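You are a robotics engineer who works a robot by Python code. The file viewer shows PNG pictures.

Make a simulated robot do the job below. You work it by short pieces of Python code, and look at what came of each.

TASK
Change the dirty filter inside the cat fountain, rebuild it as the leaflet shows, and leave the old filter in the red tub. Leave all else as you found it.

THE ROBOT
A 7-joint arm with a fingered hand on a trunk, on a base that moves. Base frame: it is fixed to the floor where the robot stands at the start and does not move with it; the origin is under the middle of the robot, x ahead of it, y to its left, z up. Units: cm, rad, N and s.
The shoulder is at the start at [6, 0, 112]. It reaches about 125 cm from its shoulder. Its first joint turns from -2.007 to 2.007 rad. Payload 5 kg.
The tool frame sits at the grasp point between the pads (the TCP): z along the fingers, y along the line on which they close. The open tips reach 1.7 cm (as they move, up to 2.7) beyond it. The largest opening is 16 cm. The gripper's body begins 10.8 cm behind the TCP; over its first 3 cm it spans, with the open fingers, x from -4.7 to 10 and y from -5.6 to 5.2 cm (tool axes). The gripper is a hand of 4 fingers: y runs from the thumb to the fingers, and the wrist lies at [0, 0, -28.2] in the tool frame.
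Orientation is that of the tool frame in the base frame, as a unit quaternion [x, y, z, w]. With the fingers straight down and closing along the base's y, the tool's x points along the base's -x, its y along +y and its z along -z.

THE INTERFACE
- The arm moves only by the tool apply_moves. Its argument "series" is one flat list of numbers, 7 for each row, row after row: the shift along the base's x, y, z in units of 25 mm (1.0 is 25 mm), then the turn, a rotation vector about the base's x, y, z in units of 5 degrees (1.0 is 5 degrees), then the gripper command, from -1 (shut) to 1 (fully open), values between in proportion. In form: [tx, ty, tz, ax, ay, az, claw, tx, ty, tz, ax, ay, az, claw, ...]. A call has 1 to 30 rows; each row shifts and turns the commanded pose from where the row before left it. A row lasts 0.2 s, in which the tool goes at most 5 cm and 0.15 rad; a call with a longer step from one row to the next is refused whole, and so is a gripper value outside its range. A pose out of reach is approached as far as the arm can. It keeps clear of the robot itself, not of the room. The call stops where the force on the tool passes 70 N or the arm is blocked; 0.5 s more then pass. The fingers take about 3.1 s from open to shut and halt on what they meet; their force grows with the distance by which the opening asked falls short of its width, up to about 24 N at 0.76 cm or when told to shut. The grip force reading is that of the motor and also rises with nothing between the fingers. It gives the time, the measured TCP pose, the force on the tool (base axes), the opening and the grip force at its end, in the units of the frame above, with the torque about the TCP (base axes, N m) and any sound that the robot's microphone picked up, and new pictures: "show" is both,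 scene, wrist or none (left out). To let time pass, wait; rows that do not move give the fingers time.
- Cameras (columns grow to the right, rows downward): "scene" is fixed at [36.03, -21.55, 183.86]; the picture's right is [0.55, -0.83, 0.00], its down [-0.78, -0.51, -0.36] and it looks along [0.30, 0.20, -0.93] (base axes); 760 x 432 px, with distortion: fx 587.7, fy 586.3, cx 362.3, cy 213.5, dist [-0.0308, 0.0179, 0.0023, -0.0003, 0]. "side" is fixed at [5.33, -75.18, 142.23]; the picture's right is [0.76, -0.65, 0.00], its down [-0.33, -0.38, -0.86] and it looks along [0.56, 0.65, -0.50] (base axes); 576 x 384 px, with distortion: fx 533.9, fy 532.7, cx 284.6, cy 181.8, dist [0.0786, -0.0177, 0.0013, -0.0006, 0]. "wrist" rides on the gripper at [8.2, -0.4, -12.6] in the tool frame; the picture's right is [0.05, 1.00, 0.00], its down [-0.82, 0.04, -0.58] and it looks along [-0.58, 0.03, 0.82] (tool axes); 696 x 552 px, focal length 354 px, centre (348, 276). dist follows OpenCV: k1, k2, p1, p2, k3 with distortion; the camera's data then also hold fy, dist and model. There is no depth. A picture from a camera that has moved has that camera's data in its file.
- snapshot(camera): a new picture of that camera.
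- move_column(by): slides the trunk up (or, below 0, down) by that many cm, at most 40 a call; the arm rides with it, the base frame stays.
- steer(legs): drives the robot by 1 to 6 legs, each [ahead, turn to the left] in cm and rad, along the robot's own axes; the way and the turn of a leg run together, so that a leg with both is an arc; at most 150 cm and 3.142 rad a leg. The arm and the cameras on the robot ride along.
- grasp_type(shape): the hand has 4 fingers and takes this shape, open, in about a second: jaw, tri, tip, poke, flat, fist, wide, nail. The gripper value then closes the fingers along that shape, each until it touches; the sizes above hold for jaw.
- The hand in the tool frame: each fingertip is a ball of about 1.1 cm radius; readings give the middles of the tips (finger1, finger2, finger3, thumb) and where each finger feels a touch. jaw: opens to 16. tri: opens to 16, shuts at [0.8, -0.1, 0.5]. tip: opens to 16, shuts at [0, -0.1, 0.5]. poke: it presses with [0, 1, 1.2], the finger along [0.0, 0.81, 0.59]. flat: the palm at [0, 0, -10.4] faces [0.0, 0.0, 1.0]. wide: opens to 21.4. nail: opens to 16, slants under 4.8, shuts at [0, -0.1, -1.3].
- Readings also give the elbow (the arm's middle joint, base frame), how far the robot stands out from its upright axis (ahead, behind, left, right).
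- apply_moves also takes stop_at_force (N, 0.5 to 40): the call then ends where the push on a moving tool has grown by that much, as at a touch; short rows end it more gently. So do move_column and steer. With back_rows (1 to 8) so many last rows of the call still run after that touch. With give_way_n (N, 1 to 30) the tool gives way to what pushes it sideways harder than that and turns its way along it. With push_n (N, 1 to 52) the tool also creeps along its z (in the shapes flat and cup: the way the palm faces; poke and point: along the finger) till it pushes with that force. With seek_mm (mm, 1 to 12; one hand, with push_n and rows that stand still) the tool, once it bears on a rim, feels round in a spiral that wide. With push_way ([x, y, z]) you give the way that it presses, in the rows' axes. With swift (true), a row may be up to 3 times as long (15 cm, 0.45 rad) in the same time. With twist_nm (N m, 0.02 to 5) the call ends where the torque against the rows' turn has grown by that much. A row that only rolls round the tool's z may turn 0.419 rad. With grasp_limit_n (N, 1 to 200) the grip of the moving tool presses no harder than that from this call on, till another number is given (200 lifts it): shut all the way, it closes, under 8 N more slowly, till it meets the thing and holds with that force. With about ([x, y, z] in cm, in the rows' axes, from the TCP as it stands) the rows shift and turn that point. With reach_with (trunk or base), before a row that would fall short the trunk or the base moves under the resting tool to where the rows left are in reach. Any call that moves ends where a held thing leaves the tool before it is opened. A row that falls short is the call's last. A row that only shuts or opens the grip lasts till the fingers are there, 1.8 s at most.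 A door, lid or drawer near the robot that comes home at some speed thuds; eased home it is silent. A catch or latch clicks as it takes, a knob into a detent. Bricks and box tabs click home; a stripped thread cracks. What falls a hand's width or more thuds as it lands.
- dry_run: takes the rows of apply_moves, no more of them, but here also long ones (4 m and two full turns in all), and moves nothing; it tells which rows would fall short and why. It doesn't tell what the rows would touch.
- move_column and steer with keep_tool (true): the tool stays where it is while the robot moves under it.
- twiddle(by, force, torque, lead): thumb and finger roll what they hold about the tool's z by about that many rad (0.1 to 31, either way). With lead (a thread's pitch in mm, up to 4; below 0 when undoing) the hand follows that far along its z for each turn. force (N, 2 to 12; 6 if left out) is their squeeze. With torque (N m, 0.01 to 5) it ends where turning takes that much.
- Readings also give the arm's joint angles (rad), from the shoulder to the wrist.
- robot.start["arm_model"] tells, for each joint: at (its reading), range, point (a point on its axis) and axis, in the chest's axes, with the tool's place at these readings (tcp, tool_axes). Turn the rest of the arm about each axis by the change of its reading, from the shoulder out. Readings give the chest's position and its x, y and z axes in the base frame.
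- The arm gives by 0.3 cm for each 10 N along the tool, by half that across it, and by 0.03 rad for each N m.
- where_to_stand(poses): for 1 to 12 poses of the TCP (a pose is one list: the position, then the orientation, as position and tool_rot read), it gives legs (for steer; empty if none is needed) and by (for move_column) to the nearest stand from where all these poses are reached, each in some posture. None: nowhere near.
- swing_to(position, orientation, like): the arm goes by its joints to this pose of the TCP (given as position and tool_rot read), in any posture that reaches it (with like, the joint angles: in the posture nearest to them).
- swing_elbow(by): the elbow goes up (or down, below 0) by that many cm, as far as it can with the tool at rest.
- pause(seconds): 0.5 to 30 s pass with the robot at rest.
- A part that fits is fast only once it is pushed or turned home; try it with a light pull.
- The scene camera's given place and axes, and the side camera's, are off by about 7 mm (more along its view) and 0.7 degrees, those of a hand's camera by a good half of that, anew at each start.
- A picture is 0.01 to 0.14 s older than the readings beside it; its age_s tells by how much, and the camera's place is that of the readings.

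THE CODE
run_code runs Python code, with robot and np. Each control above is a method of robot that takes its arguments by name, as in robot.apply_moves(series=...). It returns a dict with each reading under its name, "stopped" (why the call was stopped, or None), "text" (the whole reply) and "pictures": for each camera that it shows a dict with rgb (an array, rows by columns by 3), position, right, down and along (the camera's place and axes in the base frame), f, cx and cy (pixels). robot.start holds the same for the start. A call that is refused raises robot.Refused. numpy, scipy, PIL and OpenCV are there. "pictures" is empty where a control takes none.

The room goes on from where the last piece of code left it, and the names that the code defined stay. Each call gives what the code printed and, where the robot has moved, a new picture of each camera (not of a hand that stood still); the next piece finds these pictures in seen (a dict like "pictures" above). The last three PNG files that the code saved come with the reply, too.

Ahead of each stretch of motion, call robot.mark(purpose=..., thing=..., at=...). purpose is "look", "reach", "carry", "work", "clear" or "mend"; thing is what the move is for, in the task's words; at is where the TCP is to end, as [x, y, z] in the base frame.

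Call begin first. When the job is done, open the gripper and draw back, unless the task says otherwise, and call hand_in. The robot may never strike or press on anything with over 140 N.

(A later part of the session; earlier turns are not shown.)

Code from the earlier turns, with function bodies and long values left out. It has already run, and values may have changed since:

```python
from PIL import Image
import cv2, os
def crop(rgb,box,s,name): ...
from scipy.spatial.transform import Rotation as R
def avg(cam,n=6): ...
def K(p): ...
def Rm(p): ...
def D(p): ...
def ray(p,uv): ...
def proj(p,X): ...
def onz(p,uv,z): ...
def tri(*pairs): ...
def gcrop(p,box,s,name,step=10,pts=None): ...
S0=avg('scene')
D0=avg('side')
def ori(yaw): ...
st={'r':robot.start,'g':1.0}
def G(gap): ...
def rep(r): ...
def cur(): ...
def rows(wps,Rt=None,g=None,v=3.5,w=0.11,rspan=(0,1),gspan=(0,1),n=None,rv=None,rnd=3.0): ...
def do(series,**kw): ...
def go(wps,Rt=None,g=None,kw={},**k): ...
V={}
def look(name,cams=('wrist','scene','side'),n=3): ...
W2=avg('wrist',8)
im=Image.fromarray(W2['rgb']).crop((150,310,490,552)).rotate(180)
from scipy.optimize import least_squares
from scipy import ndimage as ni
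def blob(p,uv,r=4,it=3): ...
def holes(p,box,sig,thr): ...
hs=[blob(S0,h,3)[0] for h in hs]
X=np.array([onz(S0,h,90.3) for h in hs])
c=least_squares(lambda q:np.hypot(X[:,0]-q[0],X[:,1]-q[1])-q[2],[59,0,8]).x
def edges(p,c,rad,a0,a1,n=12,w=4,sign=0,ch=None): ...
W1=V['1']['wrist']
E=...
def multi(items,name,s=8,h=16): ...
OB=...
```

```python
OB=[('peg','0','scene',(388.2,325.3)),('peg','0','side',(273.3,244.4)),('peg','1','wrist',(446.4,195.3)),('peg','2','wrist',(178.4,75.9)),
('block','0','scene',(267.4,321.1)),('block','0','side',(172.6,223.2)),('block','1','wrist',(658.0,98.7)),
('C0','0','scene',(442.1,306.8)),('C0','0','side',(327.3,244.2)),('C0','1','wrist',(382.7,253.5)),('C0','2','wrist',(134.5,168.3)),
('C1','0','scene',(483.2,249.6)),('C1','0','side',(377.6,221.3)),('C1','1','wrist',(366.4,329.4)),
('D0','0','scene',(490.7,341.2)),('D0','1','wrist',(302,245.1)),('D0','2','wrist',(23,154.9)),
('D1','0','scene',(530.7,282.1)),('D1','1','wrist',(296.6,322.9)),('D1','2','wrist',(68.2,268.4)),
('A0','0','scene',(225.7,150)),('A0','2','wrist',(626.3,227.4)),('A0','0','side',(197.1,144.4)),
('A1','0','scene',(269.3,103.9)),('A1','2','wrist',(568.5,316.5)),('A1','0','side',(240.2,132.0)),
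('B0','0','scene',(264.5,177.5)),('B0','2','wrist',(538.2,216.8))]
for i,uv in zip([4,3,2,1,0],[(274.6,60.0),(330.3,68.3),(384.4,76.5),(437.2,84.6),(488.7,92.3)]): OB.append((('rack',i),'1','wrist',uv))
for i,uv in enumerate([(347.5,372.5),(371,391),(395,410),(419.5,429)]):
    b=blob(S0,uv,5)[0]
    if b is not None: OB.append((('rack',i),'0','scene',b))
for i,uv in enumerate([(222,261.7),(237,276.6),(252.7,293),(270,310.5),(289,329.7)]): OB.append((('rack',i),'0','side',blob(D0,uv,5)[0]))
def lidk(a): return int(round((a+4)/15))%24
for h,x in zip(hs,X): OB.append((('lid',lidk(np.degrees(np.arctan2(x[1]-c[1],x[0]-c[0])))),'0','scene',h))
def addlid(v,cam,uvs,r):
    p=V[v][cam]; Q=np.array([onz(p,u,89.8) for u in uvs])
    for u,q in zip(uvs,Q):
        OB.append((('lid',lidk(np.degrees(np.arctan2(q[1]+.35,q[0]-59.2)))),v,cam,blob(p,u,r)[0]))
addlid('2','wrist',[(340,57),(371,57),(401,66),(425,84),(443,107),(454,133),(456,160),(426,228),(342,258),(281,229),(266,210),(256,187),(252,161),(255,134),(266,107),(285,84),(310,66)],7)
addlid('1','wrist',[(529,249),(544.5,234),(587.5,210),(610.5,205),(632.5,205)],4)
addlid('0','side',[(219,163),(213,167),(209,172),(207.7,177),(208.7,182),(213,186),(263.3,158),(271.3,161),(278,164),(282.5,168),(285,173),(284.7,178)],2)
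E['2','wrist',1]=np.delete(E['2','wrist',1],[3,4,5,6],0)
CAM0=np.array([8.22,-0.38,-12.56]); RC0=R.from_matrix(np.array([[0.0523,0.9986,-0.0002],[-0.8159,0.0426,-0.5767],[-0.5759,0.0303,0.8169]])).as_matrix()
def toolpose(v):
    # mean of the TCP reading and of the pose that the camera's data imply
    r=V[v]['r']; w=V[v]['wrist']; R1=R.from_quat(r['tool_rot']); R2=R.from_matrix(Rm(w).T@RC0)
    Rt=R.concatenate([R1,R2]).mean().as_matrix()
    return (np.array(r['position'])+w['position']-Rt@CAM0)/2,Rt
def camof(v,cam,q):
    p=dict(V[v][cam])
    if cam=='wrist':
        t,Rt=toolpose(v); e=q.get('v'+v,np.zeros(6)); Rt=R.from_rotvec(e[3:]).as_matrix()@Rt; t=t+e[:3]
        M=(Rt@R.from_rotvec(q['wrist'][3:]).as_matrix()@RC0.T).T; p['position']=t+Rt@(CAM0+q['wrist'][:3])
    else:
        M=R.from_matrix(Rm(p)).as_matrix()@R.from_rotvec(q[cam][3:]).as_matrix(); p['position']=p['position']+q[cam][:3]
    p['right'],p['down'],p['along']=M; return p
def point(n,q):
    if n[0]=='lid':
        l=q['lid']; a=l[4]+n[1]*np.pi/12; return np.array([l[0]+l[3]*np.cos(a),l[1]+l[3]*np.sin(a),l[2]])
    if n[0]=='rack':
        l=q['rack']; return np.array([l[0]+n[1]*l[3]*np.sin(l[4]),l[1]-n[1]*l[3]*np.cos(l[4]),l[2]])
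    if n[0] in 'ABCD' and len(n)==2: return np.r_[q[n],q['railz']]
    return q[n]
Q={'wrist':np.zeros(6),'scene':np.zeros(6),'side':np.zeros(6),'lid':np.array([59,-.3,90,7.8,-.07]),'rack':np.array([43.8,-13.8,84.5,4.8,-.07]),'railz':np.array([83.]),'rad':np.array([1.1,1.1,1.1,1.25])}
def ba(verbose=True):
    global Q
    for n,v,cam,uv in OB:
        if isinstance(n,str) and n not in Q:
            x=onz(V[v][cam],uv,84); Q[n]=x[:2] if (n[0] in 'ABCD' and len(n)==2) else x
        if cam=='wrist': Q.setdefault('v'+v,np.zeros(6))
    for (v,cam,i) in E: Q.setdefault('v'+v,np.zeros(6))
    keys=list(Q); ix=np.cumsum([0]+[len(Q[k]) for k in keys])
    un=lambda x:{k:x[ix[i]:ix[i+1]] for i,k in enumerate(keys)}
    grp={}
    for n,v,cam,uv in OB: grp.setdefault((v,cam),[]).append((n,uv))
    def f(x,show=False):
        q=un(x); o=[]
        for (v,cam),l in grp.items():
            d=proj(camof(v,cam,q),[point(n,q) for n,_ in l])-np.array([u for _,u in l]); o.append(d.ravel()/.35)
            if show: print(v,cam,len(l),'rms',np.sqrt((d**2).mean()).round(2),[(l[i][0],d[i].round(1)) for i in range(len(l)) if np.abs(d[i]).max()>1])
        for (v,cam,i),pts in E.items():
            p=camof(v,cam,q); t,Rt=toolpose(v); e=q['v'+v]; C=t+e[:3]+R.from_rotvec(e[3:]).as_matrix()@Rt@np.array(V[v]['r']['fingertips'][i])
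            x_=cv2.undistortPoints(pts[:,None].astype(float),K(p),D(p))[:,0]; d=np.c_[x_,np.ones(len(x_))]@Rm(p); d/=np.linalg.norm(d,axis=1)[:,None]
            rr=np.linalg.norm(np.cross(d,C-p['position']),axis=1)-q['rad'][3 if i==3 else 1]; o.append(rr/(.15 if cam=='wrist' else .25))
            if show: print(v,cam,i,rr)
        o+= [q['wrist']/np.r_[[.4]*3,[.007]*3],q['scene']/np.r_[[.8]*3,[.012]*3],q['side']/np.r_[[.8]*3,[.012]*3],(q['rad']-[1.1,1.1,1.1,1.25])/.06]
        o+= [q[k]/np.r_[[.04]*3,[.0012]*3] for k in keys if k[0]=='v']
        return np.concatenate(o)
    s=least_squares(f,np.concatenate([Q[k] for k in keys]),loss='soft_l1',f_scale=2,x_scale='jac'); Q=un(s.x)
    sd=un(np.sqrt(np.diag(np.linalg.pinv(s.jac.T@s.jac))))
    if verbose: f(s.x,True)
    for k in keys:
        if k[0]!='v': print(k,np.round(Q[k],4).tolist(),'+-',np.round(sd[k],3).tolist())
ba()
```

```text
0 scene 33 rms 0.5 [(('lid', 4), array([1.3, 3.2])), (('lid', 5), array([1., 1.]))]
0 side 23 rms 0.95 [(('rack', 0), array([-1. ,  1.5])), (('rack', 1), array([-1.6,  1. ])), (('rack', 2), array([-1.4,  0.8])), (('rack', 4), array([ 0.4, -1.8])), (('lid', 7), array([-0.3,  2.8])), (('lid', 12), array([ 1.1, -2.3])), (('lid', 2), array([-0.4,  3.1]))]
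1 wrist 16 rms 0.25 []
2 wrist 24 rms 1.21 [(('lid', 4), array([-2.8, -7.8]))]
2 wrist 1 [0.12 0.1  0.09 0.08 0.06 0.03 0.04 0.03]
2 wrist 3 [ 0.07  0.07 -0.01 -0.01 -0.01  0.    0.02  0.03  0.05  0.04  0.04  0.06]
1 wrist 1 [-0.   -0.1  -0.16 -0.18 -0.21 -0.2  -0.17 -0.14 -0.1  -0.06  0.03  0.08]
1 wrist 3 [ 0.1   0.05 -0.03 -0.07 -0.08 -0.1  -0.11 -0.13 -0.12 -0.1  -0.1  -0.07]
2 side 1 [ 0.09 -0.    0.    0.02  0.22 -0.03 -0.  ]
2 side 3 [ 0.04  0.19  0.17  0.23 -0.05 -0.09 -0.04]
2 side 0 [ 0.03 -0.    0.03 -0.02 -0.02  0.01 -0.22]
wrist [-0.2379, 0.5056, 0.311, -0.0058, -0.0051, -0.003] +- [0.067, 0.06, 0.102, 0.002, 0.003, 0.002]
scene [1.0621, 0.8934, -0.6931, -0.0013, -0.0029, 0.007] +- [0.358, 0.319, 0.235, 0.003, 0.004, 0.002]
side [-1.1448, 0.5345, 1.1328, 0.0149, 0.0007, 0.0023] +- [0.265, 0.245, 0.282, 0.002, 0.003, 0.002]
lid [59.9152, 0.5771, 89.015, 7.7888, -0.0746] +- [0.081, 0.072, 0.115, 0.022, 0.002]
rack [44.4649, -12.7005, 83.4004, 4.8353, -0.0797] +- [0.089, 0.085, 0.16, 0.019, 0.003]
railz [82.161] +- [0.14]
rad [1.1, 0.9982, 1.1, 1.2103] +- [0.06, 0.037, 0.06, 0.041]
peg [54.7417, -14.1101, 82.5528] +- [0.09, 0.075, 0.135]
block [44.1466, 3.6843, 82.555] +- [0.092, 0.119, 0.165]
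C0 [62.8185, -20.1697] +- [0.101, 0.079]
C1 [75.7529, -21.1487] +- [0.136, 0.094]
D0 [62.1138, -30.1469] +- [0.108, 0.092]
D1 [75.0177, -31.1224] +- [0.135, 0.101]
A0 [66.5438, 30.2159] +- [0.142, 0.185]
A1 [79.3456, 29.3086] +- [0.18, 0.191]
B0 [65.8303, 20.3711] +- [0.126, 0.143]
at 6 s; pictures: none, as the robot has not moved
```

```python
OB=[o for o in OB if not (o[0][0]=='rack' and o[2]=='side')]
for i,uv in enumerate([(222,261.7),(237,276.6),(252.7,293),(270,310.5),(289,329.7)]): OB.append((('rack',i),'0','side',blob(D0,uv,4,1)[0]))
def prune(th):
    global OB
    keep=[]
    for o in OB:
        d=proj(camof(o[1],o[2],Q),point(o[0],Q))[0]-o[3]
        if np.abs(d).max()<th: keep.append(o)
        else: print('drop',o,d)
    OB=keep
prune(1.5); ba()
def C(v,cam='wrist'): return camof(v,cam,Q)
w,s,d=C('2'),C('0','scene'),C('0','side')
def circ(c,r,z,n=48,a0=0,a1=360):
    a=np.radians(np.linspace(a0,a1,n)); return np.c_[c[0]+r*np.cos(a),c[1]+r*np.sin(a),np.full(n,z)]
c0=Q['lid'][:2].copy()
# heights along the axis-facing side in the side camera
dirv=(d['position'][:2]-c0); dirv/=np.linalg.norm(dirv)
def hz(p,uv,pt):
    o,dd=ray(p,uv); t=np.dot(pt-o[:2],dd[:2])/np.dot(dd[:2],dd[:2]); return (o+t*dd)[2]
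for nm,v_,r in [('cap bottom',153.6,2.1),('cap side top',149.5,2.1),('hub bottom',165.8,2.6),('collar bottom',173.3,1.85),('collar top',168.8,1.85),('neck bottom',179,1.6),('basin bottom',235,9.9),('basin top',197.7,10)]:
    print(nm,hz(d,(246,v_),c0+dirv*r))
print(tri((w,(386,103.5)),(s,(295.5,0)))) if 0 else None
print('petal corner',tri((w,(264,173)),(s,(346,267))),tri((w,(290,250)),(s,(367,229))),tri((w,(385,275.5)),(s,(325.5,199.5))))
```

```text
drop (('lid', 4), '0', 'scene', array([313.96, 202.79])) [1.32 3.2 ]
drop (('lid', 4), '2', 'wrist', array([429.34, 236.65])) [-2.78 -7.8 ]
drop (('lid', 7), '0', 'side', array([219.32, 160.17])) [-0.28  2.85]
drop (('lid', 12), '0', 'side', array([212.01, 188.89])) [ 1.12 -2.35]
drop (('lid', 2), '0', 'side', array([263.7 , 155.07])) [-0.37  3.13]
drop (('rack', 0), '0', 'side', array([222.2 , 261.87])) [ 1.18 -1.58]
drop (('rack', 1), '0', 'side', array([237.11, 276.81])) [ 0.99 -1.59]
drop (('rack', 2), '0', 'side', array([253.01, 293.1 ])) [ 0.94 -1.76]
drop (('rack', 3), '0', 'side', array([270.28, 310.76])) [ 0.8  -1.96]
drop (('rack', 4), '0', 'side', array([288.97, 329.95])) [ 0.68 -2.15]
0 scene 32 rms 0.28 [(('lid', 5), array([1.1, 1.2]))]
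0 side 15 rms 0.16 []
1 wrist 16 rms 0.13 []
2 wrist 23 rms 0.14 []
2 wrist 1 [0.13 0.09 0.08 0.07 0.05 0.03 0.04 0.04]
2 wrist 3 [ 0.07  0.07 -0.   -0.01 -0.01  0.01  0.02  0.03  0.05  0.04  0.04  0.06]
1 wrist 1 [ 0.01 -0.1  -0.17 -0.2  -0.23 -0.22 -0.19 -0.16 -0.1  -0.05  0.04  0.1 ]
1 wrist 3 [ 0.11  0.05 -0.03 -0.06 -0.07 -0.1  -0.1  -0.13 -0.12 -0.11 -0.11 -0.07]
2 side 1 [ 0.13  0.03  0.02  0.02  0.21 -0.05 -0.03]
2 side 3 [ 0.09  0.23  0.2   0.23 -0.08 -0.14 -0.1 ]
2 side 0 [ 0.03 -0.02  0.01 -0.04 -0.03  0.01 -0.2 ]
wrist [-0.1824, 0.4961, 0.2764, -0.0078, -0.0068, -0.0031] +- [0.067, 0.06, 0.101, 0.002, 0.003, 0.002]
scene [0.778, 0.5661, -0.7057, -0.0053, -0.0, 0.0071] +- [0.346, 0.308, 0.238, 0.003, 0.004, 0.002]
side [-0.7468, 0.0787, 0.7402, 0.0102, 0.0019, -0.0028] +- [0.292, 0.261, 0.266, 0.002, 0.003, 0.003]
lid [59.9131, 0.6256, 89.0779, 7.7858, -0.0749] +- [0.08, 0.072, 0.113, 0.022, 0.002]
rack [44.4428, -12.5749, 83.2112, 4.8544, -0.0768] +- [0.089, 0.113, 0.263, 0.032, 0.003]
railz [82.1969] +- [0.137]
rad [1.1, 0.9873, 1.1, 1.2167] +- [0.06, 0.037, 0.06, 0.041]
peg [54.7612, -14.0509, 82.5773] +- [0.088, 0.074, 0.132]
block [44.1558, 3.7664, 82.5934] +- [0.09, 0.118, 0.162]
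C0 [62.8406, -20.1077] +- [0.1, 0.078]
C1 [75.7892, -21.0773] +- [0.135, 0.093]
D0 [62.1216, -30.0679] +- [0.107, 0.091]
D1 [75.0332, -31.0549] +- [0.134, 0.099]
A0 [66.6112, 30.4169] +- [0.141, 0.183]
A1 [79.464, 29.5338] +- [0.177, 0.188]
B0 [65.8882, 20.5124] +- [0.125, 0.141]
cap bottom 95.0297345683229
cap side top 95.91840736396406
hub bottom 92.61404901005713
collar bottom 90.5044988768766
collar top 91.52506265275679
neck bottom 89.05102672980016
basin bottom 81.3527010710032
basin top 89.94906233292723
petal corner (array([56.77, -4.74, 97.05]), [0.51, 0.51]) (array([63.98, -3.77, 94.15]), [0.11, 0.11]) (array([63.21,  3.07, 98.2 ]), [0.58, 0.58])
at 6 s; pictures: none, as the robot has not moved
```

```python
for i,uv in enumerate([(222,261.7),(237,276.6),(252.7,293),(270,310.5),(289,329.7)]): OB.append((('rack',i),'0','side',blob(D0,uv,4,1)[0]))
ba(); w,s,d=C('2'),C('0','scene'),C('0','side'); c0=Q['lid'][:2].copy()
for nm,v_,r in [('cap bottom',153.6,2.1),('cap side top',149.5,2.1),('hub bottom',165.8,2.6),('collar bottom',173.3,1.85),('collar top',168.8,1.85),('neck bottom',179,1.6),('basin bottom',235,9.9),('basin top',197.7,10)]:
    print(nm,hz(d,(246,v_),c0+dirv*r))
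pts=np.r_[circ(c0,2.1,95.0),circ(c0,2.1,95.9)]
gcrop(w,(255,90,460,285),7,'a.png',10,proj(w,pts))
gcrop(d,(210,130,285,185),16,'b.png',10,proj(d,pts))
gcrop(s,(285,190,375,275),12,'c.png',10,proj(s,pts))
```

```text
0 scene 32 rms 0.28 [(('lid', 5), array([1.1, 1.2]))]
0 side 20 rms 0.14 []
1 wrist 16 rms 0.13 []
2 wrist 23 rms 0.14 []
2 wrist 1 [0.13 0.09 0.08 0.07 0.05 0.03 0.04 0.04]
2 wrist 3 [ 0.07  0.07 -0.   -0.01 -0.01  0.01  0.02  0.03  0.05  0.04  0.04  0.06]
1 wrist 1 [ 0.01 -0.09 -0.16 -0.19 -0.22 -0.22 -0.19 -0.15 -0.1  -0.05  0.04  0.1 ]
1 wrist 3 [ 0.11  0.05 -0.03 -0.06 -0.07 -0.1  -0.1  -0.13 -0.12 -0.11 -0.11 -0.07]
2 side 1 [ 0.13  0.02  0.01  0.02  0.21 -0.05 -0.03]
2 side 3 [ 0.08  0.22  0.19  0.23 -0.08 -0.13 -0.09]
2 side 0 [ 0.03 -0.01  0.01 -0.05 -0.03  0.01 -0.21]
wrist [-0.1864, 0.4931, 0.2798, -0.008, -0.0067, -0.003] +- [0.066, 0.06, 0.099, 0.002, 0.002, 0.002]
scene [0.7622, 0.5795, -0.7678, -0.0054, 0.0002, 0.0074] +- [0.344, 0.306, 0.229, 0.003, 0.004, 0.002]
side [-0.776, 0.1846, 0.7337, 0.0105, 0.0019, -0.002] +- [0.249, 0.235, 0.258, 0.002, 0.003, 0.002]
lid [59.9105, 0.6253, 89.0822, 7.7827, -0.0752] +- [0.079, 0.071, 0.112, 0.021, 0.002]
rack [44.4654, -12.4992, 82.997, 4.8821, -0.0764] +- [0.084, 0.082, 0.146, 0.018, 0.003]
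railz [82.2064] +- [0.136]
rad [1.1, 0.9876, 1.1, 1.2165] +- [0.06, 0.037, 0.06, 0.041]
peg [54.756, -14.0438, 82.5854] +- [0.088, 0.074, 0.131]
block [44.1553, 3.7669, 82.6052] +- [0.09, 0.117, 0.161]
C0 [62.8294, -20.0986] +- [0.098, 0.077]
C1 [75.771, -21.0703] +- [0.133, 0.092]
D0 [62.1095, -30.0552] +- [0.106, 0.089]
D1 [75.0134, -31.0432] +- [0.132, 0.098]
A0 [66.6153, 30.4009] +- [0.14, 0.181]
A1 [79.4625, 29.5134] +- [0.175, 0.186]
B0 [65.8886, 20.5016] +- [0.124, 0.14]
cap bottom 95.03458111307293
cap side top 95.9227783514998
hub bottom 92.62045405890166
collar bottom 90.51156343304176
collar top 91.53160440283906
neck bottom 89.05868088949168
basin bottom 81.36961470161387
basin top 89.96144410469543
at 6 s; pictures: a.png, b.png, c.png
```

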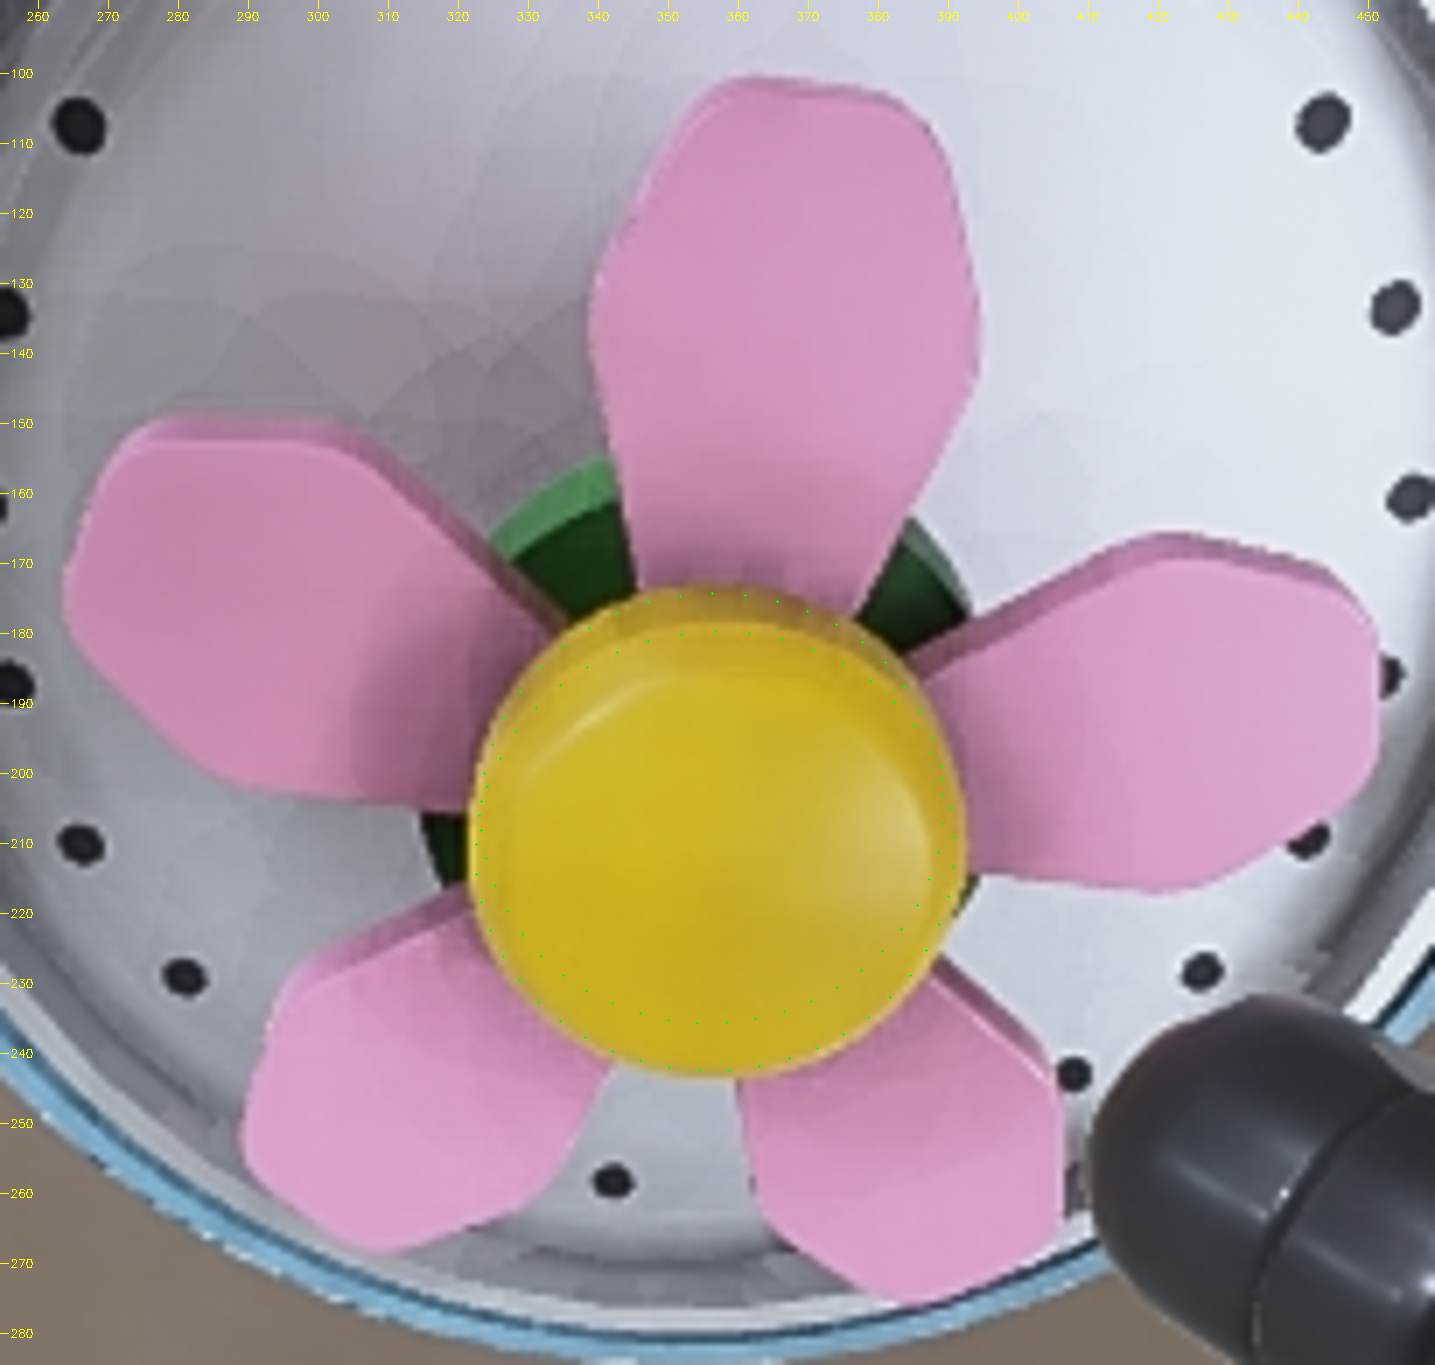

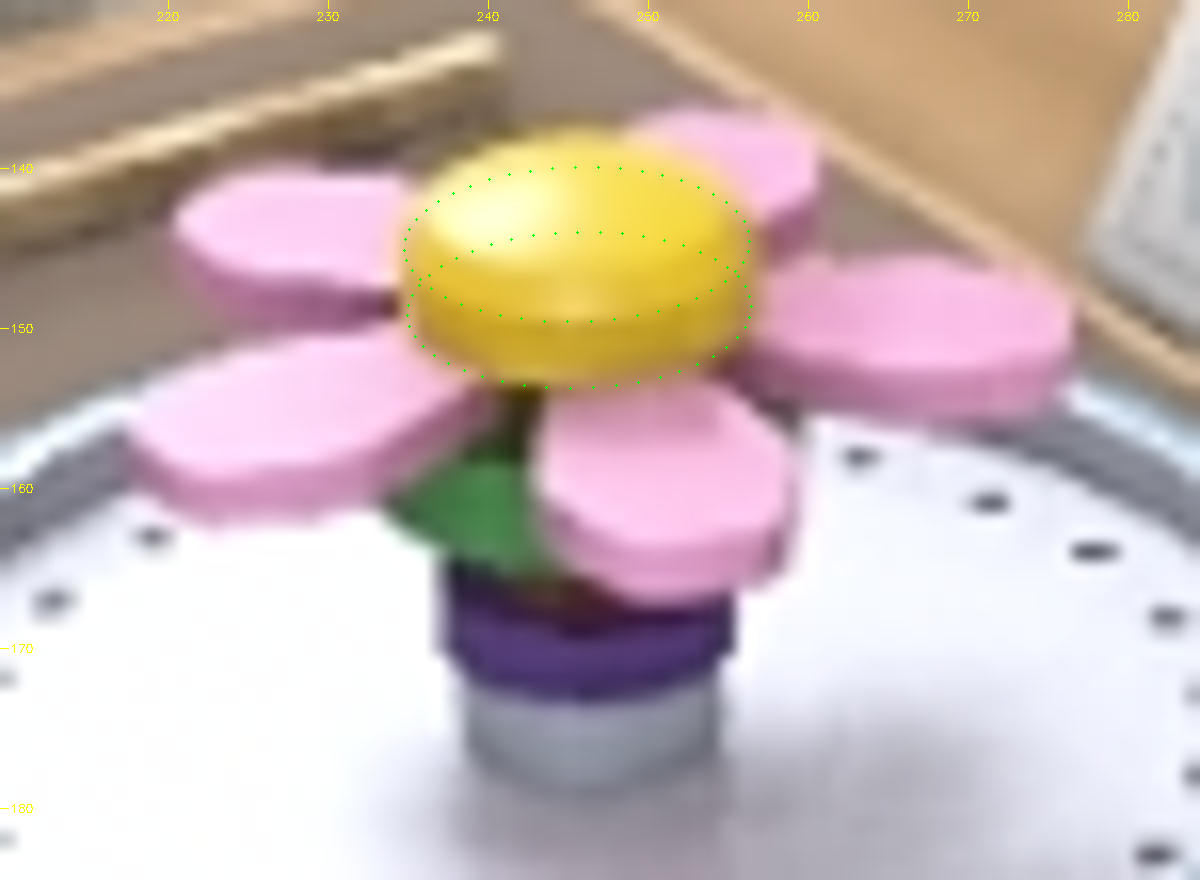

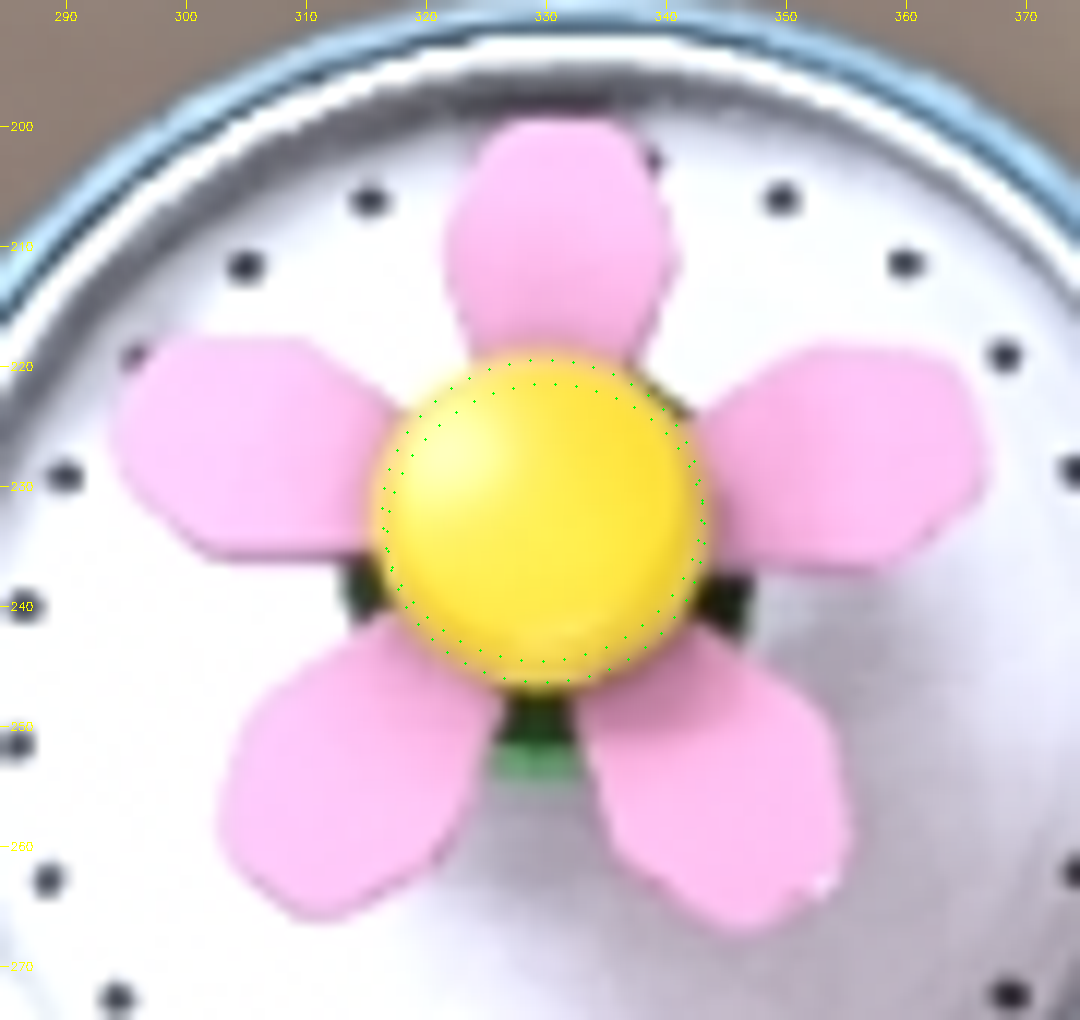

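```python
def ortho(p,c,half,z,name=None,ppc=60,grid=True):
    n=int(2*half*ppc); a=(np.arange(n)+.5)/ppc-half
    # picture: right = -y, up = +x
    Xg=np.stack([c[0]-a[:,None]+0*a[None,:],c[1]-a[None,:]+0*a[:,None],np.full((n,n),z)],-1).reshape(-1,3)
    cc=(Xg-p['position'])@Rm(p).T; x=cc[:,0]/cc[:,2]; y=cc[:,1]/cc[:,2]; k=D(p); r2=x*x+y*y; f=1+k[0]*r2+k[1]*r2*r2
    xd=x*f+2*k[2]*x*y+k[3]*(r2+2*x*x); yd=y*f+k[2]*(r2+2*y*y)+2*k[3]*x*y; Kk=K(p)
    im=cv2.remap(p['rgb'],(Kk[0,0]*xd+Kk[0,2]).reshape(n,n).astype(np.float32),(Kk[1,1]*yd+Kk[1,2]).reshape(n,n).astype(np.float32),cv2.INTER_CUBIC)
    if name: Image.fromarray(im).save(name)
    return im
def pk(im): 
    f=im.astype(int); return (f[...,0]-f[...,1]>25)&(f[...,2]-f[...,1]>10)
for nm,uv in [('top',(251,163.6)),('bot',(251,167.2))]: print(nm,hz(d,uv,c0+6.0*np.array([np.cos(np.radians(-112.3)),np.sin(np.radians(-112.3))])))
for z in (94.6,94.8):
    P_=np.array([onz(w,uv,z)[:2]-c0 for uv in [(361,102.5),(382,104.5),(394.5,139),(339,135),(263.5,175),(274,153.5),(304,153.5),(287,201),(289,253),(308,268.5),(297,231),(331,261.5),(386,276),(406,265),(406,245),(363,263),(451.5,201),(451.5,182),(421,169.5),(422,217)]])
    print(z,np.c_[np.hypot(*P_.T),np.degrees(np.arctan2(P_[:,1],P_[:,0]))].round(2).tolist())
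im=ortho(w,c0,7,94.7,None,70)
for k in range(5):
    a=np.radians(-4.3+180+72*k); cv2.line(im,(490,490),(int(490-np.sin(a)*480),int(490-np.cos(a)*480)),(0,0,255),1)
for r_ in range(1,7): cv2.circle(im,(490,490),r_*70,(0,255,0),1)
Image.fromarray(im).save('a.png')
```

```text
top 94.83779176269584
bot 94.06571289557644
94.6 [[5.97, -178.68], [6.02, 170.22], [4.58, 154.87], [4.39, -163.15], [6.02, -105.56], [5.87, -120.22], [4.49, -132.71], [4.44, -89.75], [5.96, -48.63], [6.08, -31.22], [4.42, -60.78], [4.75, -18.39], [6.16, 24.92], [6.0, 40.86], [4.67, 51.97], [4.59, 10.09], [6.13, 94.91], [6.09, 106.93], [4.52, 122.93], [4.47, 81.07]]
94.8 [[6.0, -178.59], [6.04, 170.47], [4.62, 155.47], [4.44, -163.35], [6.0, -106.35], [5.87, -120.91], [4.52, -133.45], [4.41, -90.91], [5.86, -49.35], [5.95, -31.76], [4.35, -61.88], [4.63, -18.87], [6.02, 25.18], [5.87, 41.35], [4.56, 52.76], [4.46, 10.15], [6.07, 95.76], [6.05, 107.77], [4.52, 123.95], [4.4, 82.19]]
at 6 s; pictures: a.png
```

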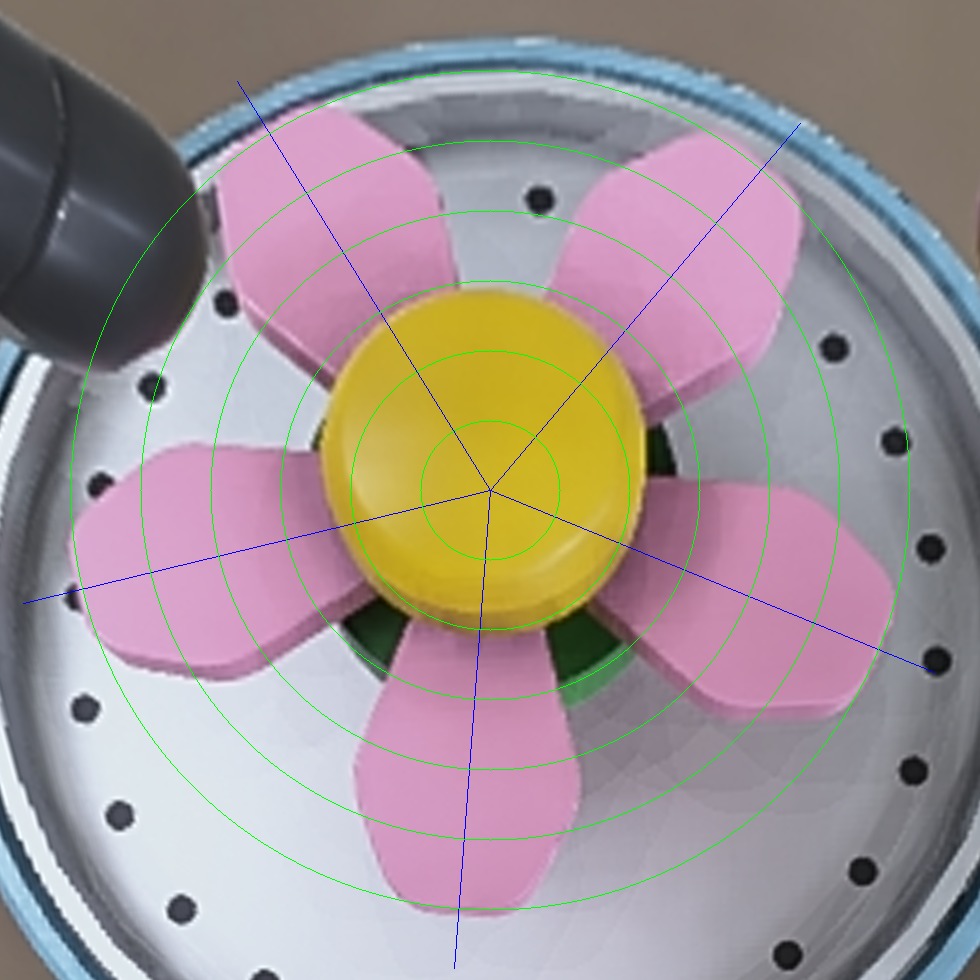

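```python
robot.mark(purpose='reach',thing='yellow cap of the cat fountain',at=[59.9,0.63,96.65])
go([[59.91,0.63,100.5],[59.91,0.63,98.4]],ori(0),G(5.4),v=2)
look('3'); w=C('3'); print(toolpose('3')[0])
gcrop(w,(200,120,500,350),5,'a.png',20,proj(w,np.r_[circ(c0,2.2,95.0),circ(c0,2.2,95.9),[point(('lid',k),Q) for k in range(24)]]))
gcrop(V['3']['side'],(205,105,290,185),12,'b.png',10)
```

```text
t 7.6 pos [59.76, 0.81, 98.33] rot [0.   0.11 0.  ] F [0.3, 0.5, 0.3] T [0.0, -0.02, 0.01] gap 5.32 gf 0.1 stop None
    fingertips: [[2.97, 12.4, -1.32], [-0.03, 3.66, 0.7], [-3.05, 12.42, -1.35], [0.0, -3.96, 0.38]]
    joints allow a turn about the tool's z of: [5.585, -2.443]
[59.82  0.83 98.36]
at 8 s; pictures: scene, wrist, side, a.png, b.png
```

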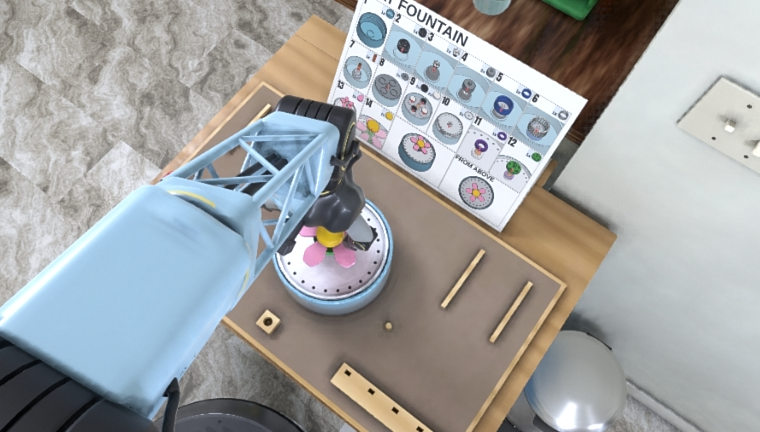

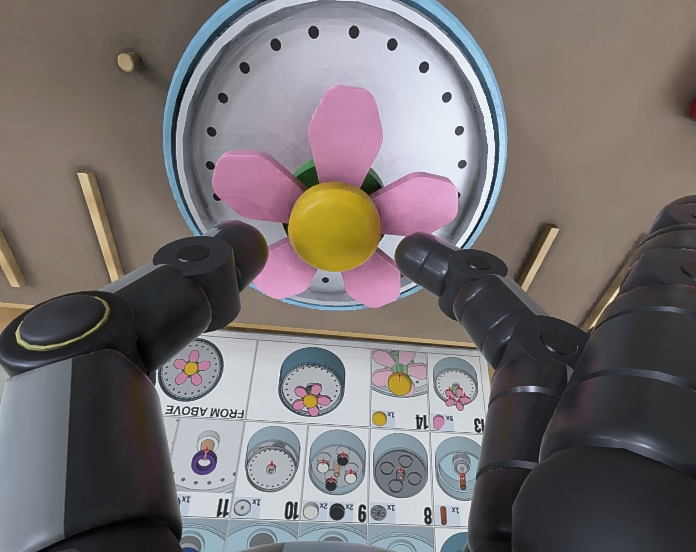

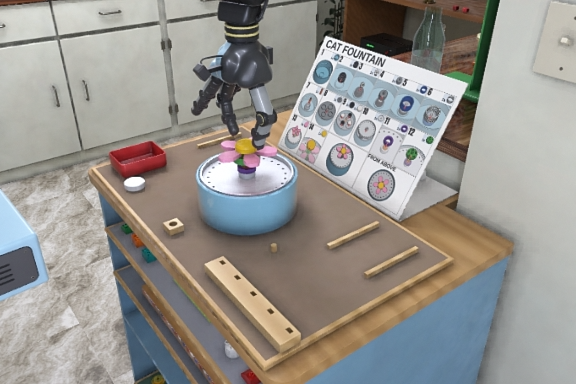

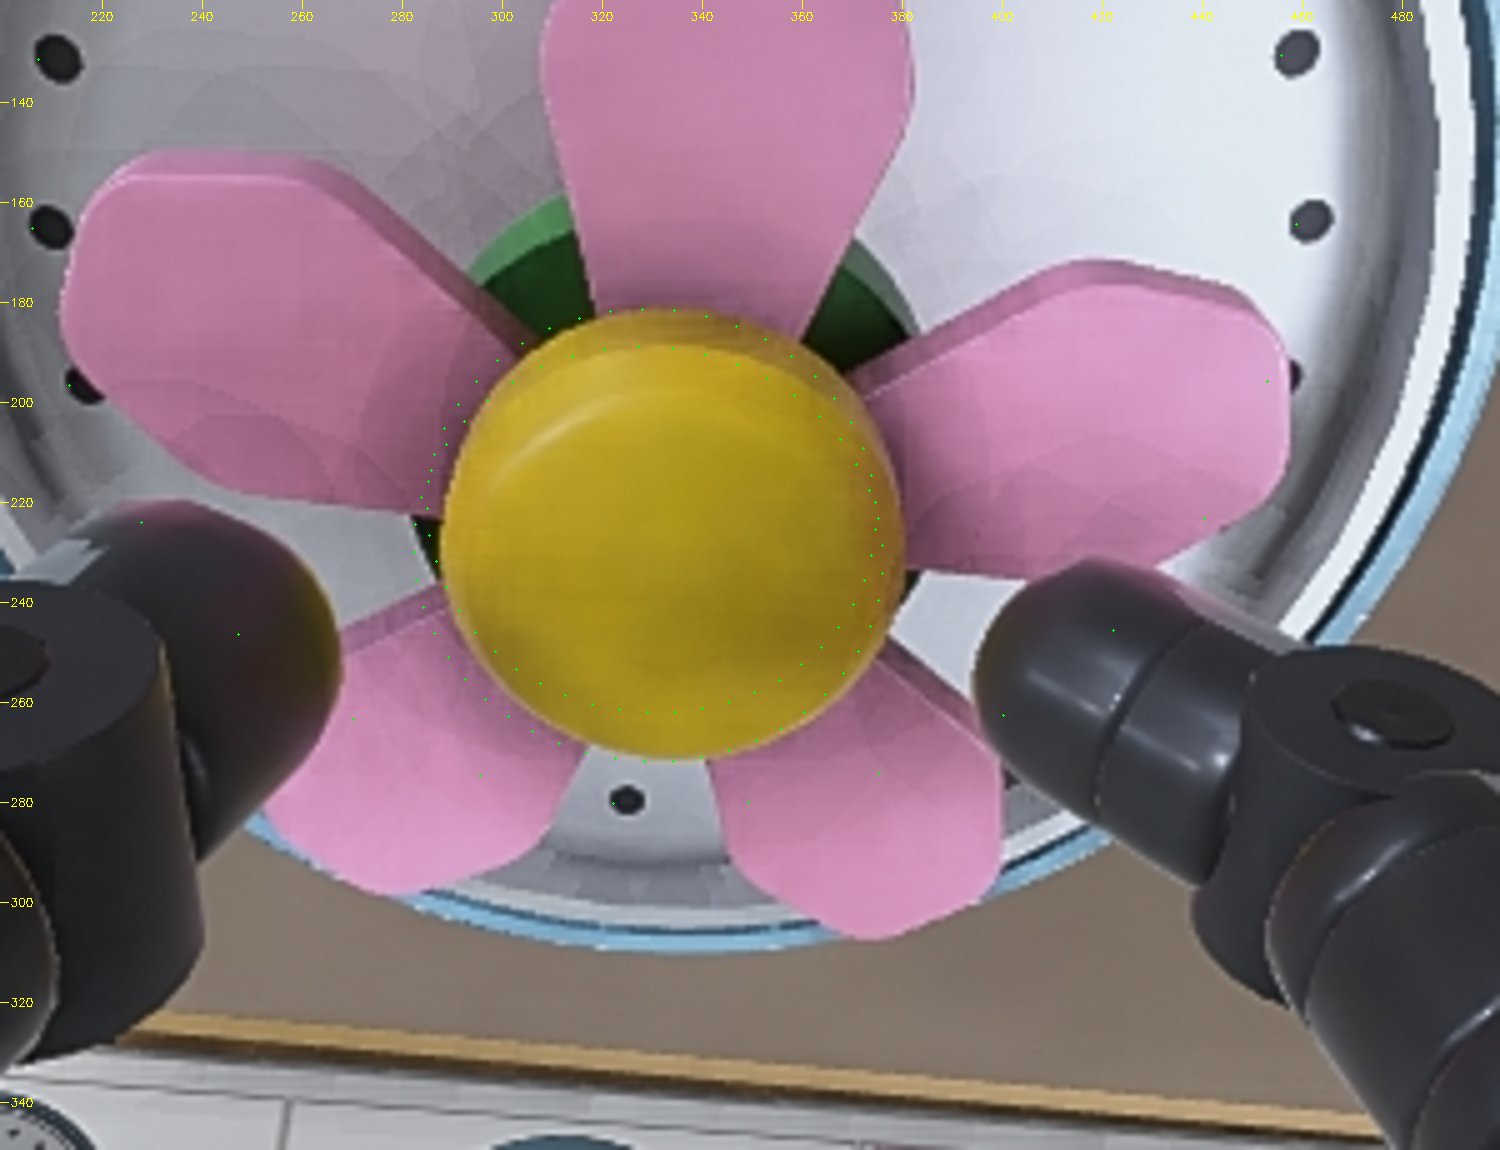

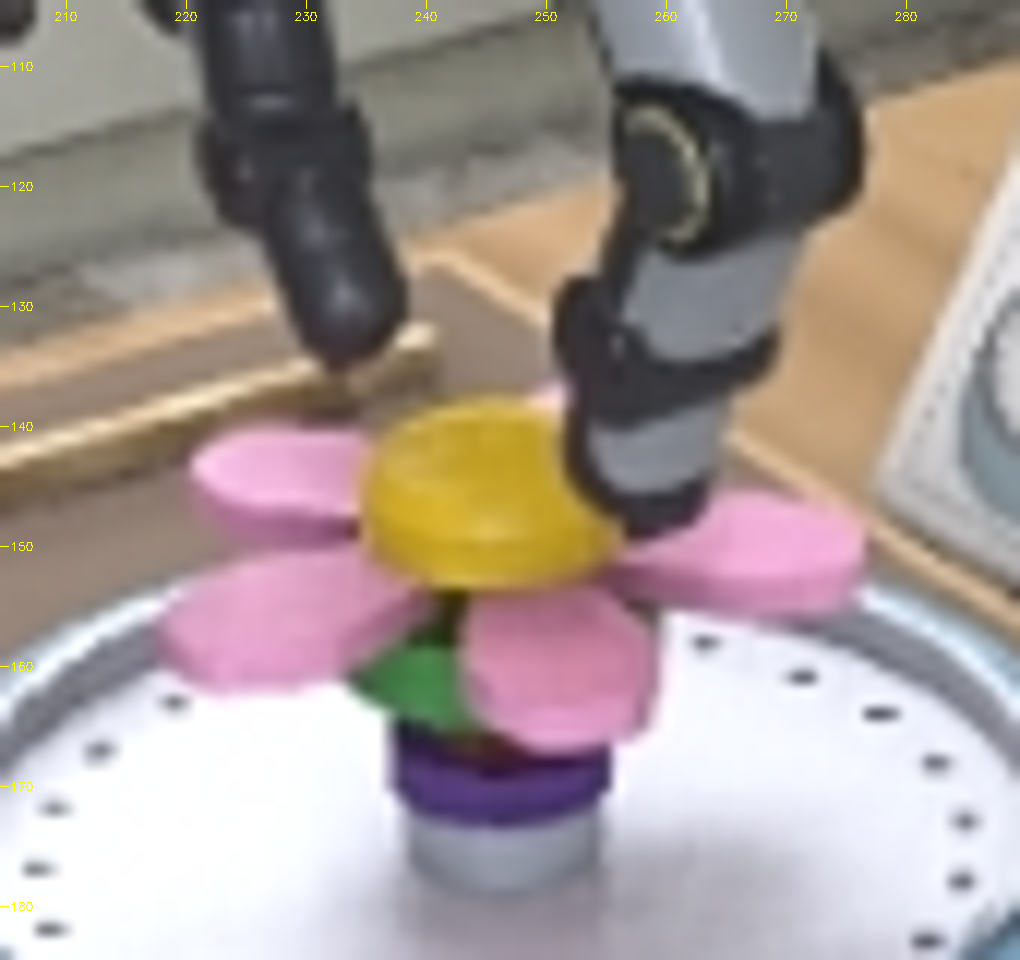

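```python
def darkblob(p,uv,rpx,search=7):
    g=p['rgb'].astype(float).mean(2); h=int(rpx*1.6+search); x0,y0=int(round(uv[0])),int(round(uv[1]))
    if x0-h<0 or y0-h<0 or x0+h>=g.shape[1] or y0+h>=g.shape[0]: return None
    s=g[y0-h:y0+h+1,x0-h:x0+h+1]; up=cv2.resize(s,None,fx=4,fy=4,interpolation=cv2.INTER_CUBIC)
    bg=np.median(up); mn=up.min()
    if bg-mn<35: return None
    lab,n=ni.label(up<(bg+mn)/2); best=None
    for i in range(1,n+1):
        ys,xs=np.nonzero(lab==i); A=len(ys)/16
        if xs.min()==0 or ys.min()==0 or xs.max()==up.shape[1]-1 or ys.max()==up.shape[0]-1: continue
        if not .5<A/(np.pi*rpx**2)<1.7: continue
        cv=np.cov(xs,ys); 
        if len(ys)/(4*np.pi*np.sqrt(np.linalg.det(cv)))<.975: continue
        best=np.array([x0-h+(xs.mean()+.5)/4-.5,y0-h+(ys.mean()+.5)/4-.5])
    return best
def autolid(v,search=7,dry=False):
    p=C(v); out=[]
    for k in range(24):
        X_=point(('lid',k),Q); uv=proj(p,X_)[0]; dep=(X_-p['position'])@p['along']
        b=darkblob(p,uv,.29*p['f']/dep,search)
        if b is not None: out.append((('lid',k),v,'wrist',b,b-uv))
    if out:
        m=np.median([o[4] for o in out],0); out=[o[:4] for o in out if np.abs(o[4]-m).max()<2.2]; print(v,len(out),'holes, shift',m)
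    if not dry: OB.extend(out)
    return out
autolid('3')
import inspect
SIGV=np.r_[[.1]*3,[.0015]*3]
def ba(verbose=False,show=('wrist','lid','rack')):
    global Q
    for n,v,cam,uv in OB:
        if isinstance(n,str) and n not in Q:
            x=onz(V[v][cam],uv,84); Q[n]=x[:2] if (n[0] in 'ABCD' and len(n)==2) else x
        if cam=='wrist': Q.setdefault('v'+v,np.zeros(6))
    for (v,cam,i) in E: Q.setdefault('v'+v,np.zeros(6))
    keys=list(Q); ix=np.cumsum([0]+[len(Q[k]) for k in keys])
    un=lambda x:{k:x[ix[i]:ix[i+1]] for i,k in enumerate(keys)}
    grp={}
    for n,v,cam,uv in OB: grp.setdefault((v,cam),[]).append((n,uv))
    def f(x,sh=False):
        q=un(x); o=[]
        for (v,cam),l in grp.items():
            d=proj(camof(v,cam,q),[point(n,q) for n,_ in l])-np.array([u for _,u in l]); o.append(d.ravel()/.3)
            if sh: print(v,cam,len(l),'rms',np.sqrt((d**2).mean()).round(2),[(l[i][0],d[i].round(1)) for i in range(len(l)) if np.abs(d[i]).max()>1], q['v'+v][:3] if cam=='wrist' else '')
        for (v,cam,i),pts in E.items():
            p=camof(v,cam,q); t,Rt=toolpose(v); e=q['v'+v]; Cc=t+e[:3]+R.from_rotvec(e[3:]).as_matrix()@Rt@np.array(V[v]['r']['fingertips'][i])
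            x_=cv2.undistortPoints(pts[:,None].astype(float),K(p),D(p))[:,0]; d=np.c_[x_,np.ones(len(x_))]@Rm(p); d/=np.linalg.norm(d,axis=1)[:,None]
            rr=np.linalg.norm(np.cross(d,Cc-p['position']),axis=1)-q['rad'][3 if i==3 else 1]; o.append(rr/(.2 if cam=='wrist' else .25))
        o+= [q['wrist']/np.r_[[.4]*3,[.007]*3],q['scene']/np.r_[[.8]*3,[.012]*3],q['side']/np.r_[[.8]*3,[.012]*3],(q['rad']-[1.1,1.1,1.1,1.25])/.06]
        o+= [q[k]/SIGV for k in keys if k[0]=='v']
        return np.concatenate(o)
    s=least_squares(f,np.concatenate([Q[k] for k in keys]),loss='soft_l1',f_scale=2,x_scale='jac',max_nfev=25); Q=un(s.x)
    sd=un(np.sqrt(np.diag(np.linalg.pinv(s.jac.T@s.jac))))
    if verbose: f(s.x,True)
    for k in show: print(k,np.round(Q[k],4).tolist(),'+-',np.round(sd[k],3).tolist())
_tp=toolpose; _TP={}
def toolpose(v):
    key=(v,id(V[v]))
    if key not in _TP: _TP[key]=_tp(v)
    return _TP[key]
W3=V['3']['wrist']
E['3','wrist',1]=edges(W3,(418,255),23.5,130,270,sign=1); E['3','wrist',3]=edges(W3,(237,251),31,-80,30,sign=1)
E['3','side',1]=edges(V['3']['side'],(233,129.5),5.2,0,150,7,w=2.,sign=1)
ba(True,('wrist','lid','rack','rad','peg','railz'))
def true(v): return toolpose(v)[0]+Q['v'+v][:3]
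for v in '123': print(v,true(v))
```

```text
3 13 holes, shift [ 3.78 -0.14]
0 scene 32 rms 0.28 [(('lid', 5), array([1.1, 1.2]))] 
0 side 20 rms 0.14 [] 
1 wrist 16 rms 0.13 [] [ 0.02  0.02 -0.02]
2 wrist 23 rms 0.14 [] [-0.02  0.08 -0.03]
3 wrist 13 rms 0.07 [] [-0.   -0.12  0.05]
wrist [-0.179, 0.4694, 0.256, -0.0085, -0.0064, -0.0042] +- [0.064, 0.063, 0.096, 0.002, 0.002, 0.003]
lid [59.8996, 0.7107, 89.0336, 7.7956, -0.0738] +- [0.093, 0.096, 0.128, 0.03, 0.003]
rack [44.4453, -12.4596, 82.9427, 4.8902, -0.0748] +- [0.094, 0.101, 0.159, 0.021, 0.003]
rad [1.1, 0.9994, 1.1, 1.2192] +- [0.06, 0.038, 0.06, 0.041]
peg [54.7547, -13.989, 82.5239] +- [0.094, 0.091, 0.151]
railz [82.1416] +- [0.155]
1 [ 47.98 -26.06 106.95]
2 [ 58.45  -0.61 103.58]
3 [59.82  0.71 98.41]
at 8 s; pictures: none, as the robot has not moved
```

```python
c0=Q['lid'][:2].copy()
st['p']=true('3'); st['R']=ori(0)
def cur(): return st['p'].copy(),st['R']
def do(series,resync=False,**kw):
    r=robot.apply_moves(series=series,**kw); st['g']=series[-1]; a=np.array(series).reshape(-1,7)
    st['p']=st['p']+a[:,:3].sum(0)*2.5
    for x in a: st['R']=R.from_rotvec(x[3:6]*5,degrees=True)*st['R']
    rep(r)
    if r['stopped'] or resync: st['p']=np.array(r['position'],float)
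    print('    est',st['p'],'read-est',np.array(r['position'])-st['p'])
    return r
def grip(gap,n=1,**kw): return do([0,0,0,0,0,0,G(gap)]*n,**kw)
go([[c0[0],c0[1],96.6]],v=.7,kw=dict(stop_at_force=3))
```

```text
t 9.3 pos [59.95, 0.81, 96.77] rot [0. 0. 0.] F [0.0, 0.2, 1.9] T [0.06, -0.03, 0.0] gap 5.39 gf 0.0 stop stopped in row 4: the force on the tool changed by as much as was asked; the commanded pose now lies on the row's line, as far along as the tool got
    fingertips: [[3.05, 12.53, -1.54], [0.05, 3.77, 0.61], [-3.06, 12.57, -1.5], [0.0, -3.96, 0.38]]
    touch: [-, [-0.14, 3.65, 1.89], -, [0.08, -4.48, 1.9]]
    joints allow a turn about the tool's z of: [5.585, -2.443]
    stopped in row 4: the force on the tool changed by as much as was asked; the commanded pose now lies on the row's line, as far along as the tool got
    est [59.95  0.81 96.77] read-est [0. 0. 0.]
at 9 s; pictures: scene, wrist, side
```

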